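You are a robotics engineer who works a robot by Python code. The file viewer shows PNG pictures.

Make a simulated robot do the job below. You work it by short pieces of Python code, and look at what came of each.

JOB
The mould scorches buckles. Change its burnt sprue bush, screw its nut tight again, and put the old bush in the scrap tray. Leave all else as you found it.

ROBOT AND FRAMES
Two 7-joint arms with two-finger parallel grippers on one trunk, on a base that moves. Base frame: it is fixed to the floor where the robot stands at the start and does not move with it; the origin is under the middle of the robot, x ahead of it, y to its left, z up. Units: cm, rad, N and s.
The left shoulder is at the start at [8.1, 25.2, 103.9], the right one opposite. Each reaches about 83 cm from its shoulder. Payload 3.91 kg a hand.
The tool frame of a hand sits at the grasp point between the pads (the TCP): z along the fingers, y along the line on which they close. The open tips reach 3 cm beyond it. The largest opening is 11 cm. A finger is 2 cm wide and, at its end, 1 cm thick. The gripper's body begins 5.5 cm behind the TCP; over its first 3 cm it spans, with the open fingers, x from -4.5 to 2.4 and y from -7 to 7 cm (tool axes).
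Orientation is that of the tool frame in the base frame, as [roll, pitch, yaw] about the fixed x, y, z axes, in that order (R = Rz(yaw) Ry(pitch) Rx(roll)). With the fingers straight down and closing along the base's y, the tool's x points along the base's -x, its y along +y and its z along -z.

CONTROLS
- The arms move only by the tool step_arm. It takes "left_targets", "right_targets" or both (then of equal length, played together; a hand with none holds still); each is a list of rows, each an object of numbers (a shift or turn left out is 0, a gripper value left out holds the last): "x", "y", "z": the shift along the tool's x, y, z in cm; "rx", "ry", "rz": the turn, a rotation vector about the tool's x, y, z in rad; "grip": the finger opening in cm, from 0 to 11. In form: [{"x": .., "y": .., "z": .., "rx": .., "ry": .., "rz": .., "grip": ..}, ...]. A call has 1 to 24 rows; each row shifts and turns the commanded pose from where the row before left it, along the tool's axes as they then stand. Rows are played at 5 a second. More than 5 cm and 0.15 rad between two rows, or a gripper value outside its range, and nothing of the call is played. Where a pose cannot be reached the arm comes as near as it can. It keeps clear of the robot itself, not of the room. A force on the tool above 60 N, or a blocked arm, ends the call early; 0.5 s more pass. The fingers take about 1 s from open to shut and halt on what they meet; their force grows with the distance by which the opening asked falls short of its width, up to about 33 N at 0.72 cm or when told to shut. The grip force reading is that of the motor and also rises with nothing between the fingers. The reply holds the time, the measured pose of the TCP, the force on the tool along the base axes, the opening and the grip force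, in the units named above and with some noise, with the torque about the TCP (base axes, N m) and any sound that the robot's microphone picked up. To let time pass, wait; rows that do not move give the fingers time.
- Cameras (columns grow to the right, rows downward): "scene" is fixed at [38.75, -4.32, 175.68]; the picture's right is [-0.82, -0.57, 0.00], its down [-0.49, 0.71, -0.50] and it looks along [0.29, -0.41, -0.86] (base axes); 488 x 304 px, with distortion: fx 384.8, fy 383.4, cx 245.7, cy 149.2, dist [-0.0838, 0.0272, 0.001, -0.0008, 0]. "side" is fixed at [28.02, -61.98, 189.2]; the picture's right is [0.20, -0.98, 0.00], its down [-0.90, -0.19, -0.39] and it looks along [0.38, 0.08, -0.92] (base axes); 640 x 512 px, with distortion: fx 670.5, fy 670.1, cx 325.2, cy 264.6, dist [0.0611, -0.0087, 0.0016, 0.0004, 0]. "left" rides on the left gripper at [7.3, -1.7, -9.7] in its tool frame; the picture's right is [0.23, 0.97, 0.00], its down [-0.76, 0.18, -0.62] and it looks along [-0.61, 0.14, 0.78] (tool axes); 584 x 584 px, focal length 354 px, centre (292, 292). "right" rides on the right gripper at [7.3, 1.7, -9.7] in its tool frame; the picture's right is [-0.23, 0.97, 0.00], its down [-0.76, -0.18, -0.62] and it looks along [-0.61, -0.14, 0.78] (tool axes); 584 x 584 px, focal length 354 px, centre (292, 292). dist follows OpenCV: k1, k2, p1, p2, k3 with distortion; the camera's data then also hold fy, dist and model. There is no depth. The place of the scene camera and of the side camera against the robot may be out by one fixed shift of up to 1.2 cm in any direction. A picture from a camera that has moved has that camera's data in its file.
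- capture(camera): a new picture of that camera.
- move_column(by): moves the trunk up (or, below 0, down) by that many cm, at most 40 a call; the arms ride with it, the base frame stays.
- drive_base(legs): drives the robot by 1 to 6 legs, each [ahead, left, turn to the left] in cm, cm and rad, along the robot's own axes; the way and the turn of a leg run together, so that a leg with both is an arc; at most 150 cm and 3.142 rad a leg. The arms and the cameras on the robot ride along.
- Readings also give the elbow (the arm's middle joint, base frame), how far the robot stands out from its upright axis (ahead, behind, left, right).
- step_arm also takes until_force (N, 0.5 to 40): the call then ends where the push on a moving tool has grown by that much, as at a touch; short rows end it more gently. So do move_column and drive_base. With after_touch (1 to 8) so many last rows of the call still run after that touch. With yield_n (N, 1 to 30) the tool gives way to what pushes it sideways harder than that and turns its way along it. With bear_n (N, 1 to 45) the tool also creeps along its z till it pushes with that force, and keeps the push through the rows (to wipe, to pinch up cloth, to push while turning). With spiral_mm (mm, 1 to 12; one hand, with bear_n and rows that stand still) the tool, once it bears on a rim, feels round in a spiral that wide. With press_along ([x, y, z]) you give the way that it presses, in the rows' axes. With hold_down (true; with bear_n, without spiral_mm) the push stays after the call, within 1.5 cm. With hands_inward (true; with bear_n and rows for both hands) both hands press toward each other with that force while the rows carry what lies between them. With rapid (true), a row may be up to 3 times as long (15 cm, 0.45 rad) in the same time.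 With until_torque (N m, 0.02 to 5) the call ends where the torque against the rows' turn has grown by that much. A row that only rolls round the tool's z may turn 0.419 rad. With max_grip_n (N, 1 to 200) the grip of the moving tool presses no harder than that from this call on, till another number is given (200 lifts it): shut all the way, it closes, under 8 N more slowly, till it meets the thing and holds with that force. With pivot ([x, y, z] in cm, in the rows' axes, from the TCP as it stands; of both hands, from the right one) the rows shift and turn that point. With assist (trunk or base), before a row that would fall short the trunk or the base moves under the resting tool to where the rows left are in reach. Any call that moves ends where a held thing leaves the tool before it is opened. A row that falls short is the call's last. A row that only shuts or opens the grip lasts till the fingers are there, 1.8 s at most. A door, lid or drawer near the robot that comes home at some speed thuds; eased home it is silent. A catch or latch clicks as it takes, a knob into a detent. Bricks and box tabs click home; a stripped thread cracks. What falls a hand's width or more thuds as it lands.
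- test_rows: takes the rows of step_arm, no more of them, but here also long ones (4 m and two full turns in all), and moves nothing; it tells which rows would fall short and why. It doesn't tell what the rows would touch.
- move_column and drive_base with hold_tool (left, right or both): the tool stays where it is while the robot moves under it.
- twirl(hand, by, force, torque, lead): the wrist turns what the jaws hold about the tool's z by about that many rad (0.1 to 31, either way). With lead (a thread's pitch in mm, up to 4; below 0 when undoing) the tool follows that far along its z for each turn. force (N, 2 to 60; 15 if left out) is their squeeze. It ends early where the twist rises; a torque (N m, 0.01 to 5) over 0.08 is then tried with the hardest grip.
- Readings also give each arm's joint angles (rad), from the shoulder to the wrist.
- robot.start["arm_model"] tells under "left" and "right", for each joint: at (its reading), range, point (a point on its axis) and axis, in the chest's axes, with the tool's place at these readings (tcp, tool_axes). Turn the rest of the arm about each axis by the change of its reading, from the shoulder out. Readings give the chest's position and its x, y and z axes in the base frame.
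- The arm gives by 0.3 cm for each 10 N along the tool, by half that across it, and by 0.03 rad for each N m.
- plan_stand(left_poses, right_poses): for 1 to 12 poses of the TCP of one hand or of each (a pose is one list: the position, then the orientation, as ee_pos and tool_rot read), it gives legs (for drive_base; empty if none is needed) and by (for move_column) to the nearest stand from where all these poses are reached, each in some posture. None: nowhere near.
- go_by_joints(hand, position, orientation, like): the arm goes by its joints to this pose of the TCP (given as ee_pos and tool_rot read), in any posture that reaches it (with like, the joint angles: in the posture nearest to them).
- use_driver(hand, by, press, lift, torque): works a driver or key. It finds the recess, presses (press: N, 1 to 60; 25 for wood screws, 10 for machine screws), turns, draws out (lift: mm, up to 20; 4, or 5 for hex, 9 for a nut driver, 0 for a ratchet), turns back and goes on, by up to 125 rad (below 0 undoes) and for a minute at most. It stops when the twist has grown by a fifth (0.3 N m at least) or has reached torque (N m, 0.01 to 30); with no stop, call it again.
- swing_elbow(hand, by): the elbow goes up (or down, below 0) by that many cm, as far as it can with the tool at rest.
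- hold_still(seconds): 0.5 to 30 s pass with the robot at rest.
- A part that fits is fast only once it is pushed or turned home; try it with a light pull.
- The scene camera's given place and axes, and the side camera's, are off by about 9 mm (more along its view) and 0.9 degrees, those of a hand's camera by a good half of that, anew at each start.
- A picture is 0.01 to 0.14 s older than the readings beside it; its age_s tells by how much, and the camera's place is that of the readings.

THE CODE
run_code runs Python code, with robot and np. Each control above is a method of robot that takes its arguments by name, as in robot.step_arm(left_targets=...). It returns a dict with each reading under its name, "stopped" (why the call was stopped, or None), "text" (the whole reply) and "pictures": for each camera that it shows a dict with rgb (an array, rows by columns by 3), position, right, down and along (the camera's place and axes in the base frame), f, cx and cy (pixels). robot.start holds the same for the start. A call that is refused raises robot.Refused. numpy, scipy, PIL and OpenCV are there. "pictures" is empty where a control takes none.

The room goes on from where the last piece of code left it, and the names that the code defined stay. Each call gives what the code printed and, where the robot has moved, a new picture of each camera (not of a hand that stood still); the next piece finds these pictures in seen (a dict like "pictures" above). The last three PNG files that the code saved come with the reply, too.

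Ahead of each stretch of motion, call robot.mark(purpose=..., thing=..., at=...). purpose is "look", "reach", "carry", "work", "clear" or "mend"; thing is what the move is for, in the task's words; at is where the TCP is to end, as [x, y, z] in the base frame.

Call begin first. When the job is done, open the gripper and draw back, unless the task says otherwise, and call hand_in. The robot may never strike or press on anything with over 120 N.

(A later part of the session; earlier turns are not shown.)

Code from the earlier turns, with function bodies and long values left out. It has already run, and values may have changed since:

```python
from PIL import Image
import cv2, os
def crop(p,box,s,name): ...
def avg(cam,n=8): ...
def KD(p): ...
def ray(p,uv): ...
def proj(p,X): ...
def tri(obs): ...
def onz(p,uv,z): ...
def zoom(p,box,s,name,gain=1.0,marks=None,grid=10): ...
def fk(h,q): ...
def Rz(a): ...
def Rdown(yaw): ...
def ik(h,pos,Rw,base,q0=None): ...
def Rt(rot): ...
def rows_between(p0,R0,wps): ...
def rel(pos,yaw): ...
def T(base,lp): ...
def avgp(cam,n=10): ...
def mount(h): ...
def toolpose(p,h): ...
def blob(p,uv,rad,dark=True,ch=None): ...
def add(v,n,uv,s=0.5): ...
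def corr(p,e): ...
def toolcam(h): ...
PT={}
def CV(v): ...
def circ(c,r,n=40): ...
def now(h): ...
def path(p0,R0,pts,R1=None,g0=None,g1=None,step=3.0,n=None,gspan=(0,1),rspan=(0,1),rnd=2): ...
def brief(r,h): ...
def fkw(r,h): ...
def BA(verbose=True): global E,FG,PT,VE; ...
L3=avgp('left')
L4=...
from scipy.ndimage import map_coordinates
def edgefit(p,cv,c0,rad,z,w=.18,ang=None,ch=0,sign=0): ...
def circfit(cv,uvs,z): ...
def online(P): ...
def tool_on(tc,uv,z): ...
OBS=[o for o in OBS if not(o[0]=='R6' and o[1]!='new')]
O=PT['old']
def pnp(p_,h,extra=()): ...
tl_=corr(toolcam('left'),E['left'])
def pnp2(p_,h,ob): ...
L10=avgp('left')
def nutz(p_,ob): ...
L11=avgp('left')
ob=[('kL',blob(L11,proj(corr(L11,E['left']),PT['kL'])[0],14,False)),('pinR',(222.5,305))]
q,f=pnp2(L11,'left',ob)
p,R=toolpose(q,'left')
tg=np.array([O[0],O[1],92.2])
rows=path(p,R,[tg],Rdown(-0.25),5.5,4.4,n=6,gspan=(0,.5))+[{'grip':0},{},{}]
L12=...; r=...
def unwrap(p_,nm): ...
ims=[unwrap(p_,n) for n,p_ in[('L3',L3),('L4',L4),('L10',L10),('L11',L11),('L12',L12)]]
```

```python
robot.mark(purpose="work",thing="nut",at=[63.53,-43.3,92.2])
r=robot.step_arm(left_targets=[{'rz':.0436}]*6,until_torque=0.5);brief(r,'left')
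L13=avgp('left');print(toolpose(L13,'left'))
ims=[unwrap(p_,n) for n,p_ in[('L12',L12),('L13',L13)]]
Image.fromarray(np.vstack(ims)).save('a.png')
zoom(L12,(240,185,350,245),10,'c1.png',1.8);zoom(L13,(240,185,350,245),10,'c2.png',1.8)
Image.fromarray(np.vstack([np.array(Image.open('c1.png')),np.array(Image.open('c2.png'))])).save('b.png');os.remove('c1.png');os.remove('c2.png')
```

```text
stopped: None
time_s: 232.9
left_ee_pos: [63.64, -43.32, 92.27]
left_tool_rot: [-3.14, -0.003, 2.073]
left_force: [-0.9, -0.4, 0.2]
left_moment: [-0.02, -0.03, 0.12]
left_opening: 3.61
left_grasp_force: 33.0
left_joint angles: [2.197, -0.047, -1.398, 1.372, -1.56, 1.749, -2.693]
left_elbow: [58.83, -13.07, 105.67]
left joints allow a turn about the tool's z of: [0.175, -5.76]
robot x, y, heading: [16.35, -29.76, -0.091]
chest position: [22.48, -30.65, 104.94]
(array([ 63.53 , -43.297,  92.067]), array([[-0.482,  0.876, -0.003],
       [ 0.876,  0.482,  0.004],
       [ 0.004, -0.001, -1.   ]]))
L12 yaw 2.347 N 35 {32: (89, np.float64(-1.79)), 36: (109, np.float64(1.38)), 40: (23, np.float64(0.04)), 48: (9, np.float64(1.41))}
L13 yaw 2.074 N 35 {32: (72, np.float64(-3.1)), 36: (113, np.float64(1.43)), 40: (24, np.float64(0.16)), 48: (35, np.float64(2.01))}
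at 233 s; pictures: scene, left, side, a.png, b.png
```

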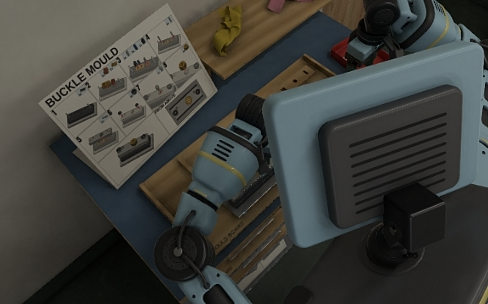

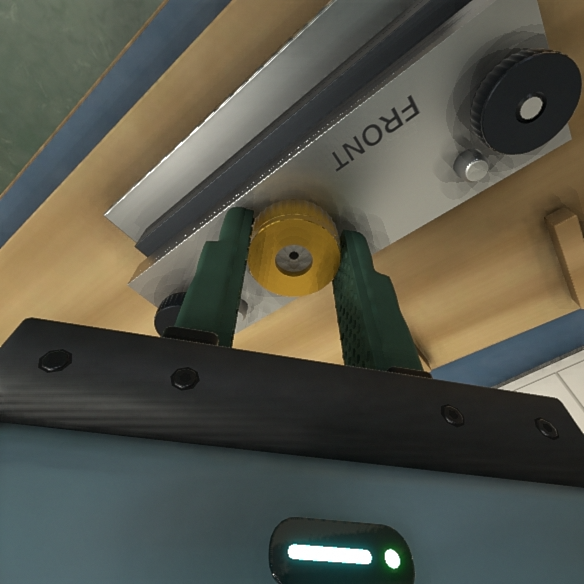

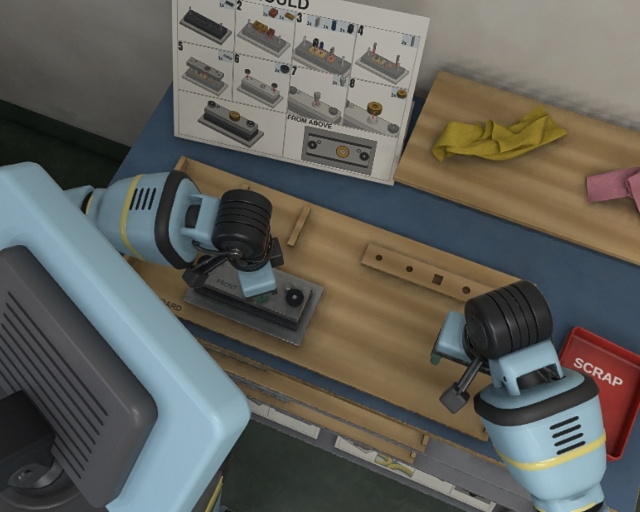

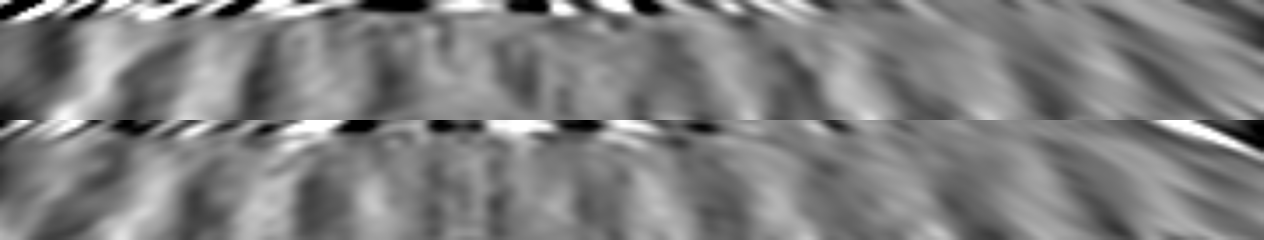

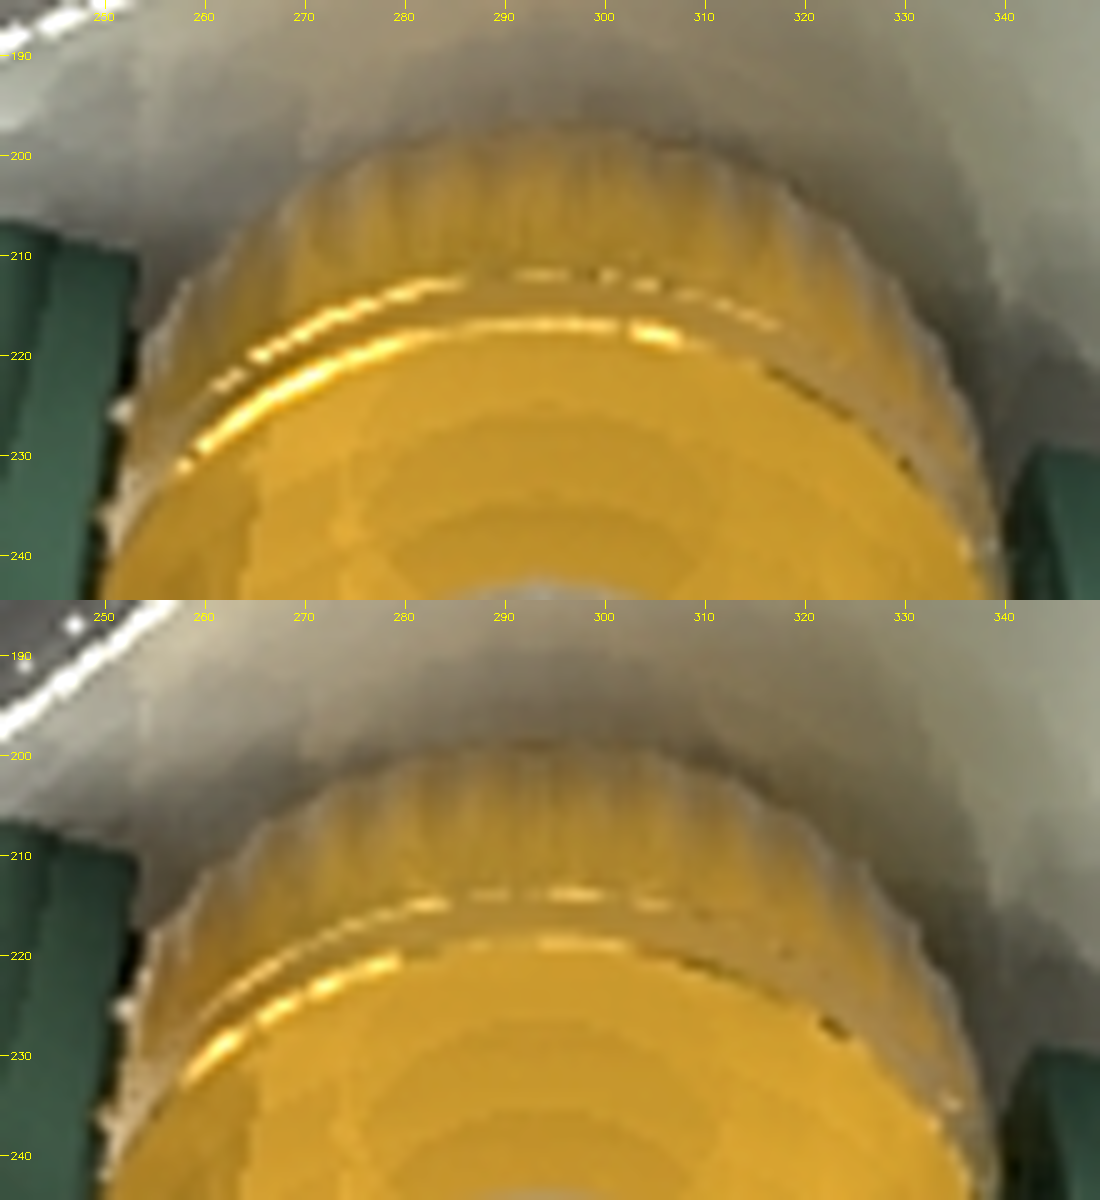

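```python
robot.mark(purpose="work",thing="nut",at=[63.53,-43.3,92.4])
r=robot.step_arm(left_targets=[{'z':-.1}]*6,until_force=6);brief(r,'left')
L14=avgp('left');_=unwrap(L14,'L14')
print(nutz(L14,[('kL',blob(L14,proj(corr(L14,E['left']),PT['kL'])[0],15,False)),('pFR',(104.5,215)),('tFR',(128.5,285))]))
```

```text
stopped: stopped in row 4 (left hand): the force on the tool changed by as much as was asked; the commanded pose now lies on the row's line, as far along as the tool got
time_s: 234.2
left_ee_pos: [63.64, -43.32, 92.27]
left_tool_rot: [-3.139, -0.004, 2.069]
left_force: [-0.3, 0.4, 0.3]
left_moment: [0.2, -0.07, 0.02]
left_opening: 3.61
left_grasp_force: 33.2
left_joint angles: [2.197, -0.047, -1.398, 1.372, -1.56, 1.749, -2.697]
left_elbow: [59.05, -13.4, 106.2]
left joints allow a turn about the tool's z of: [0.175, -5.76]
robot x, y, heading: [16.35, -29.76, -0.091]
chest position: [22.5, -30.64, 104.94]
stopped in row 4 (left hand): the force on the tool changed by as much as was asked; the commanded pose now lies on the row's line, as far along as the tool got
L14 yaw 2.07 N 35 {32: (74, np.float64(3.09)), 36: (113, np.float64(1.33)), 40: (32, np.float64(-0.92)), 48: (36, np.float64(2.05))}
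(np.float64(90.72), np.float64(0.012), array([ 63.512, -43.277,  92.157]))
at 234 s; pictures: scene, side
```

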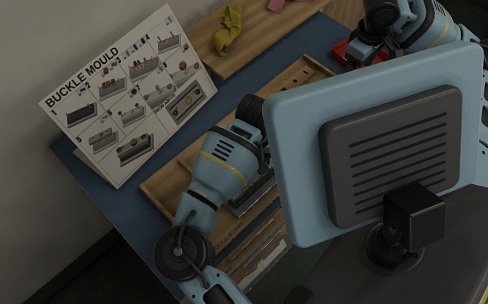

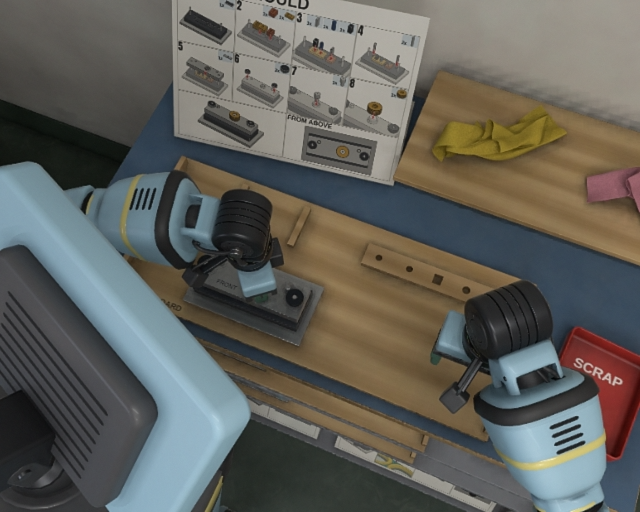

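```python
p,R=now('left');tg=np.array([55,-28,103.])
rows=[{'grip':5.4}]+path(p,R,[p+[0,0,7],tg],Rdown(-0.4),5.4,11,n=10,gspan=(.25,1),rspan=(.2,1))
t=robot.test_rows(left_targets=rows)['text'];print(t)
if 'every row' in t:
    robot.mark(purpose="clear",thing="nut",at=tg.tolist())
    r=robot.step_arm(left_targets=rows);brief(r,'left')
    S3=avgp('side');L15=avgp('left')
    zoom(S3,(140,210,340,355),6,'a.png',1.5,marks=proj(CV('side'),[PT[k] for k in('nut','kL','kR','pFL','pFR','pBR')]))
    zoom(S3,(470,260,640,480),4,'b.png',1.4,marks=[(538,417),(619.5,457),(574.5,327)])
```

```text
every row is in reach
stopped: None
time_s: 237.1
left_ee_pos: [55.14, -27.77, 103.13]
left_tool_rot: [3.141, 0.011, 2.74]
left_force: [-0.2, 0.6, -0.5]
left_moment: [0.0, -0.01, 0.02]
left_opening: 10.76
left_grasp_force: 0.2
left_joint angles: [2.489, 0.415, -1.34, 1.974, -1.152, 1.768, -1.813]
left_elbow: [56.68, 2.2, 114.85]
left joints allow a turn about the tool's z of: [1.222, -5.061]
robot x, y, heading: [16.35, -29.76, -0.091]
chest position: [22.48, -30.52, 104.91]
at 237 s; pictures: scene, left, side, a.png, b.png
```

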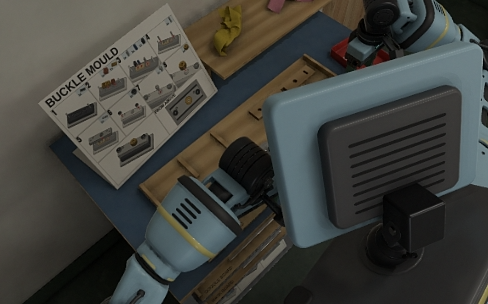

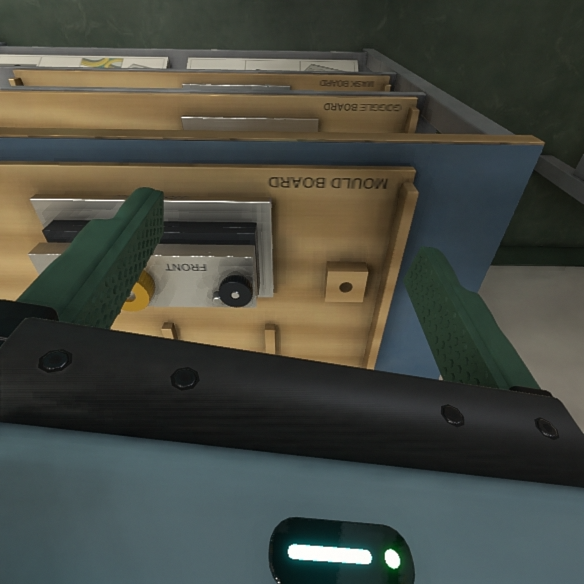

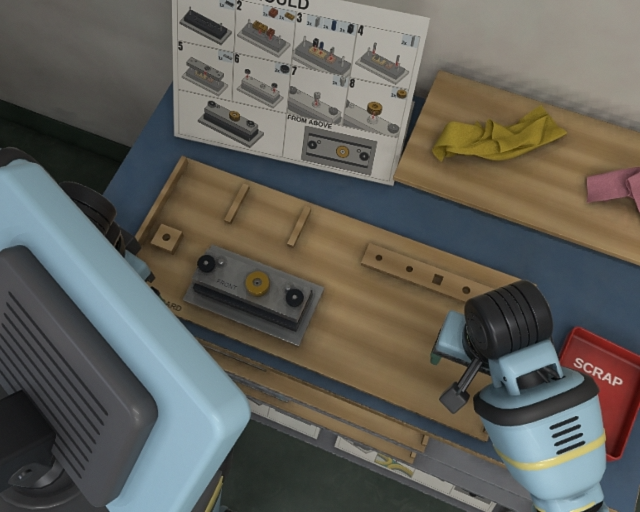

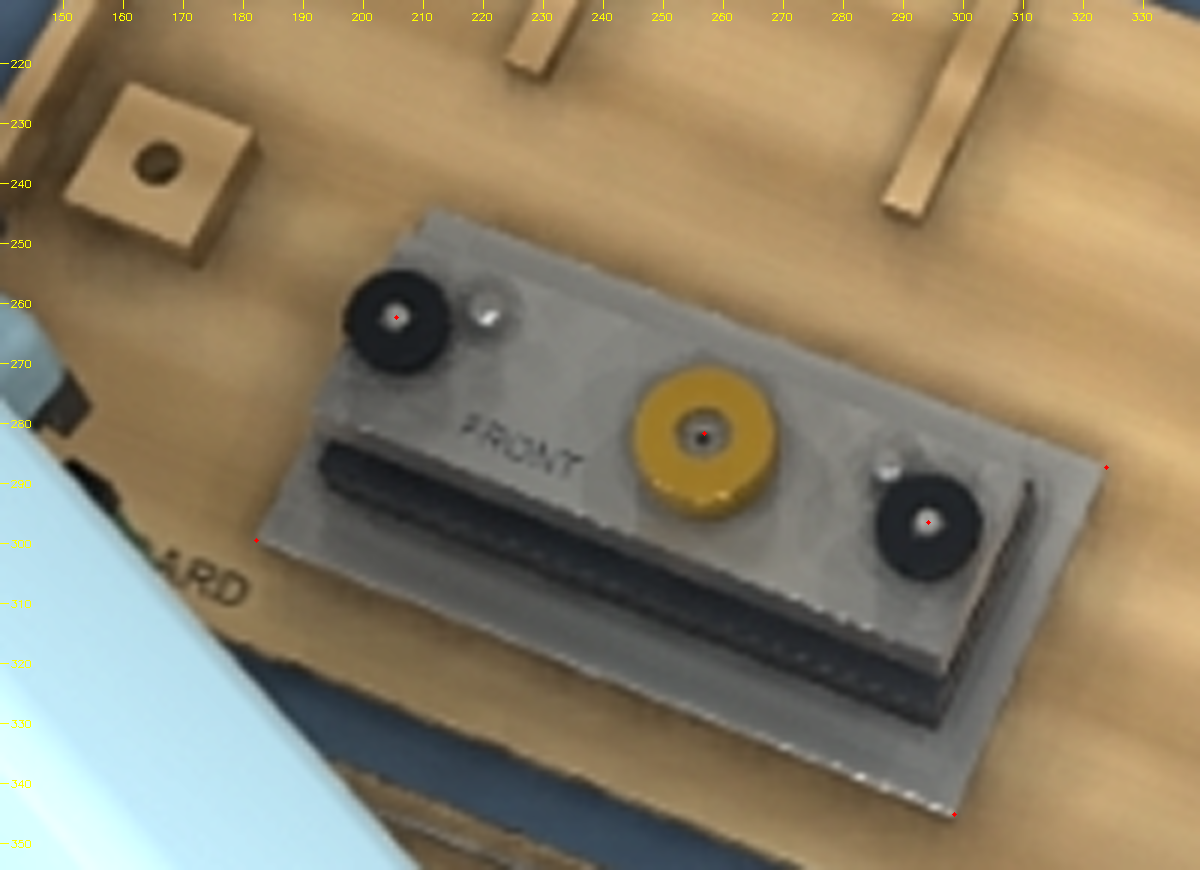

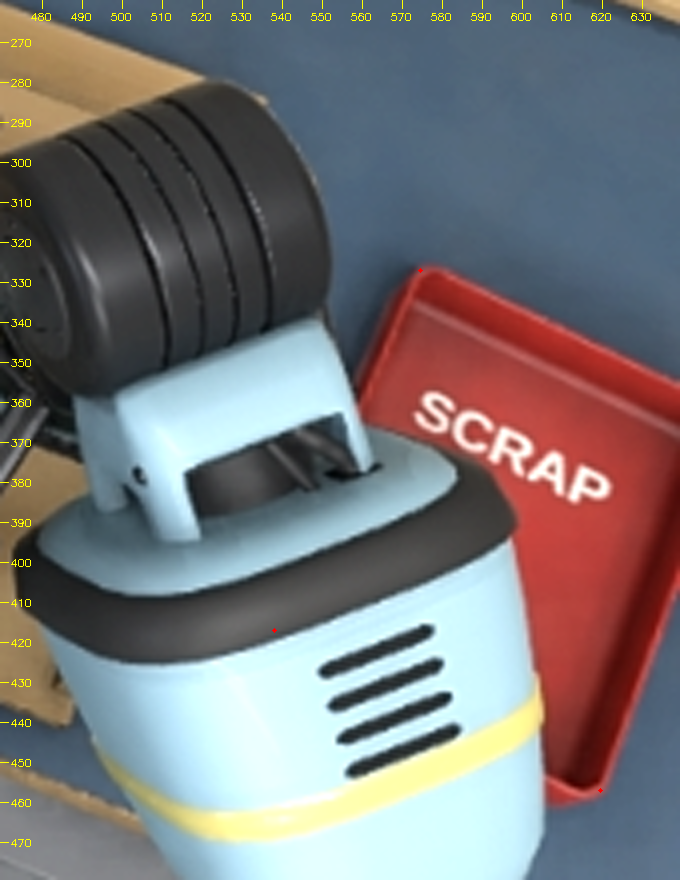

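```python
R11=avgp('right',4);zoom(R11,(0,160,260,380),4,'a.png',1.5,grid=0)
```

```text
at 237 s; pictures: a.png
```

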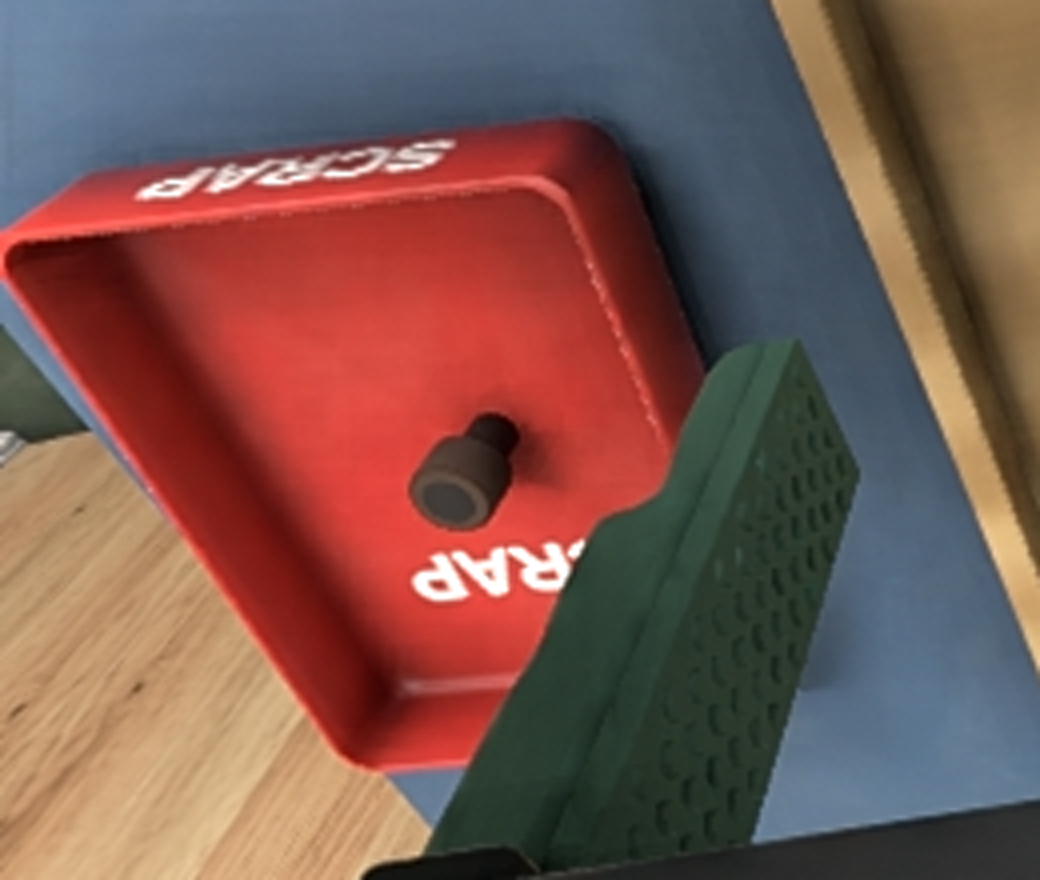

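Request:
hand_in()

```text
Handed in.
```

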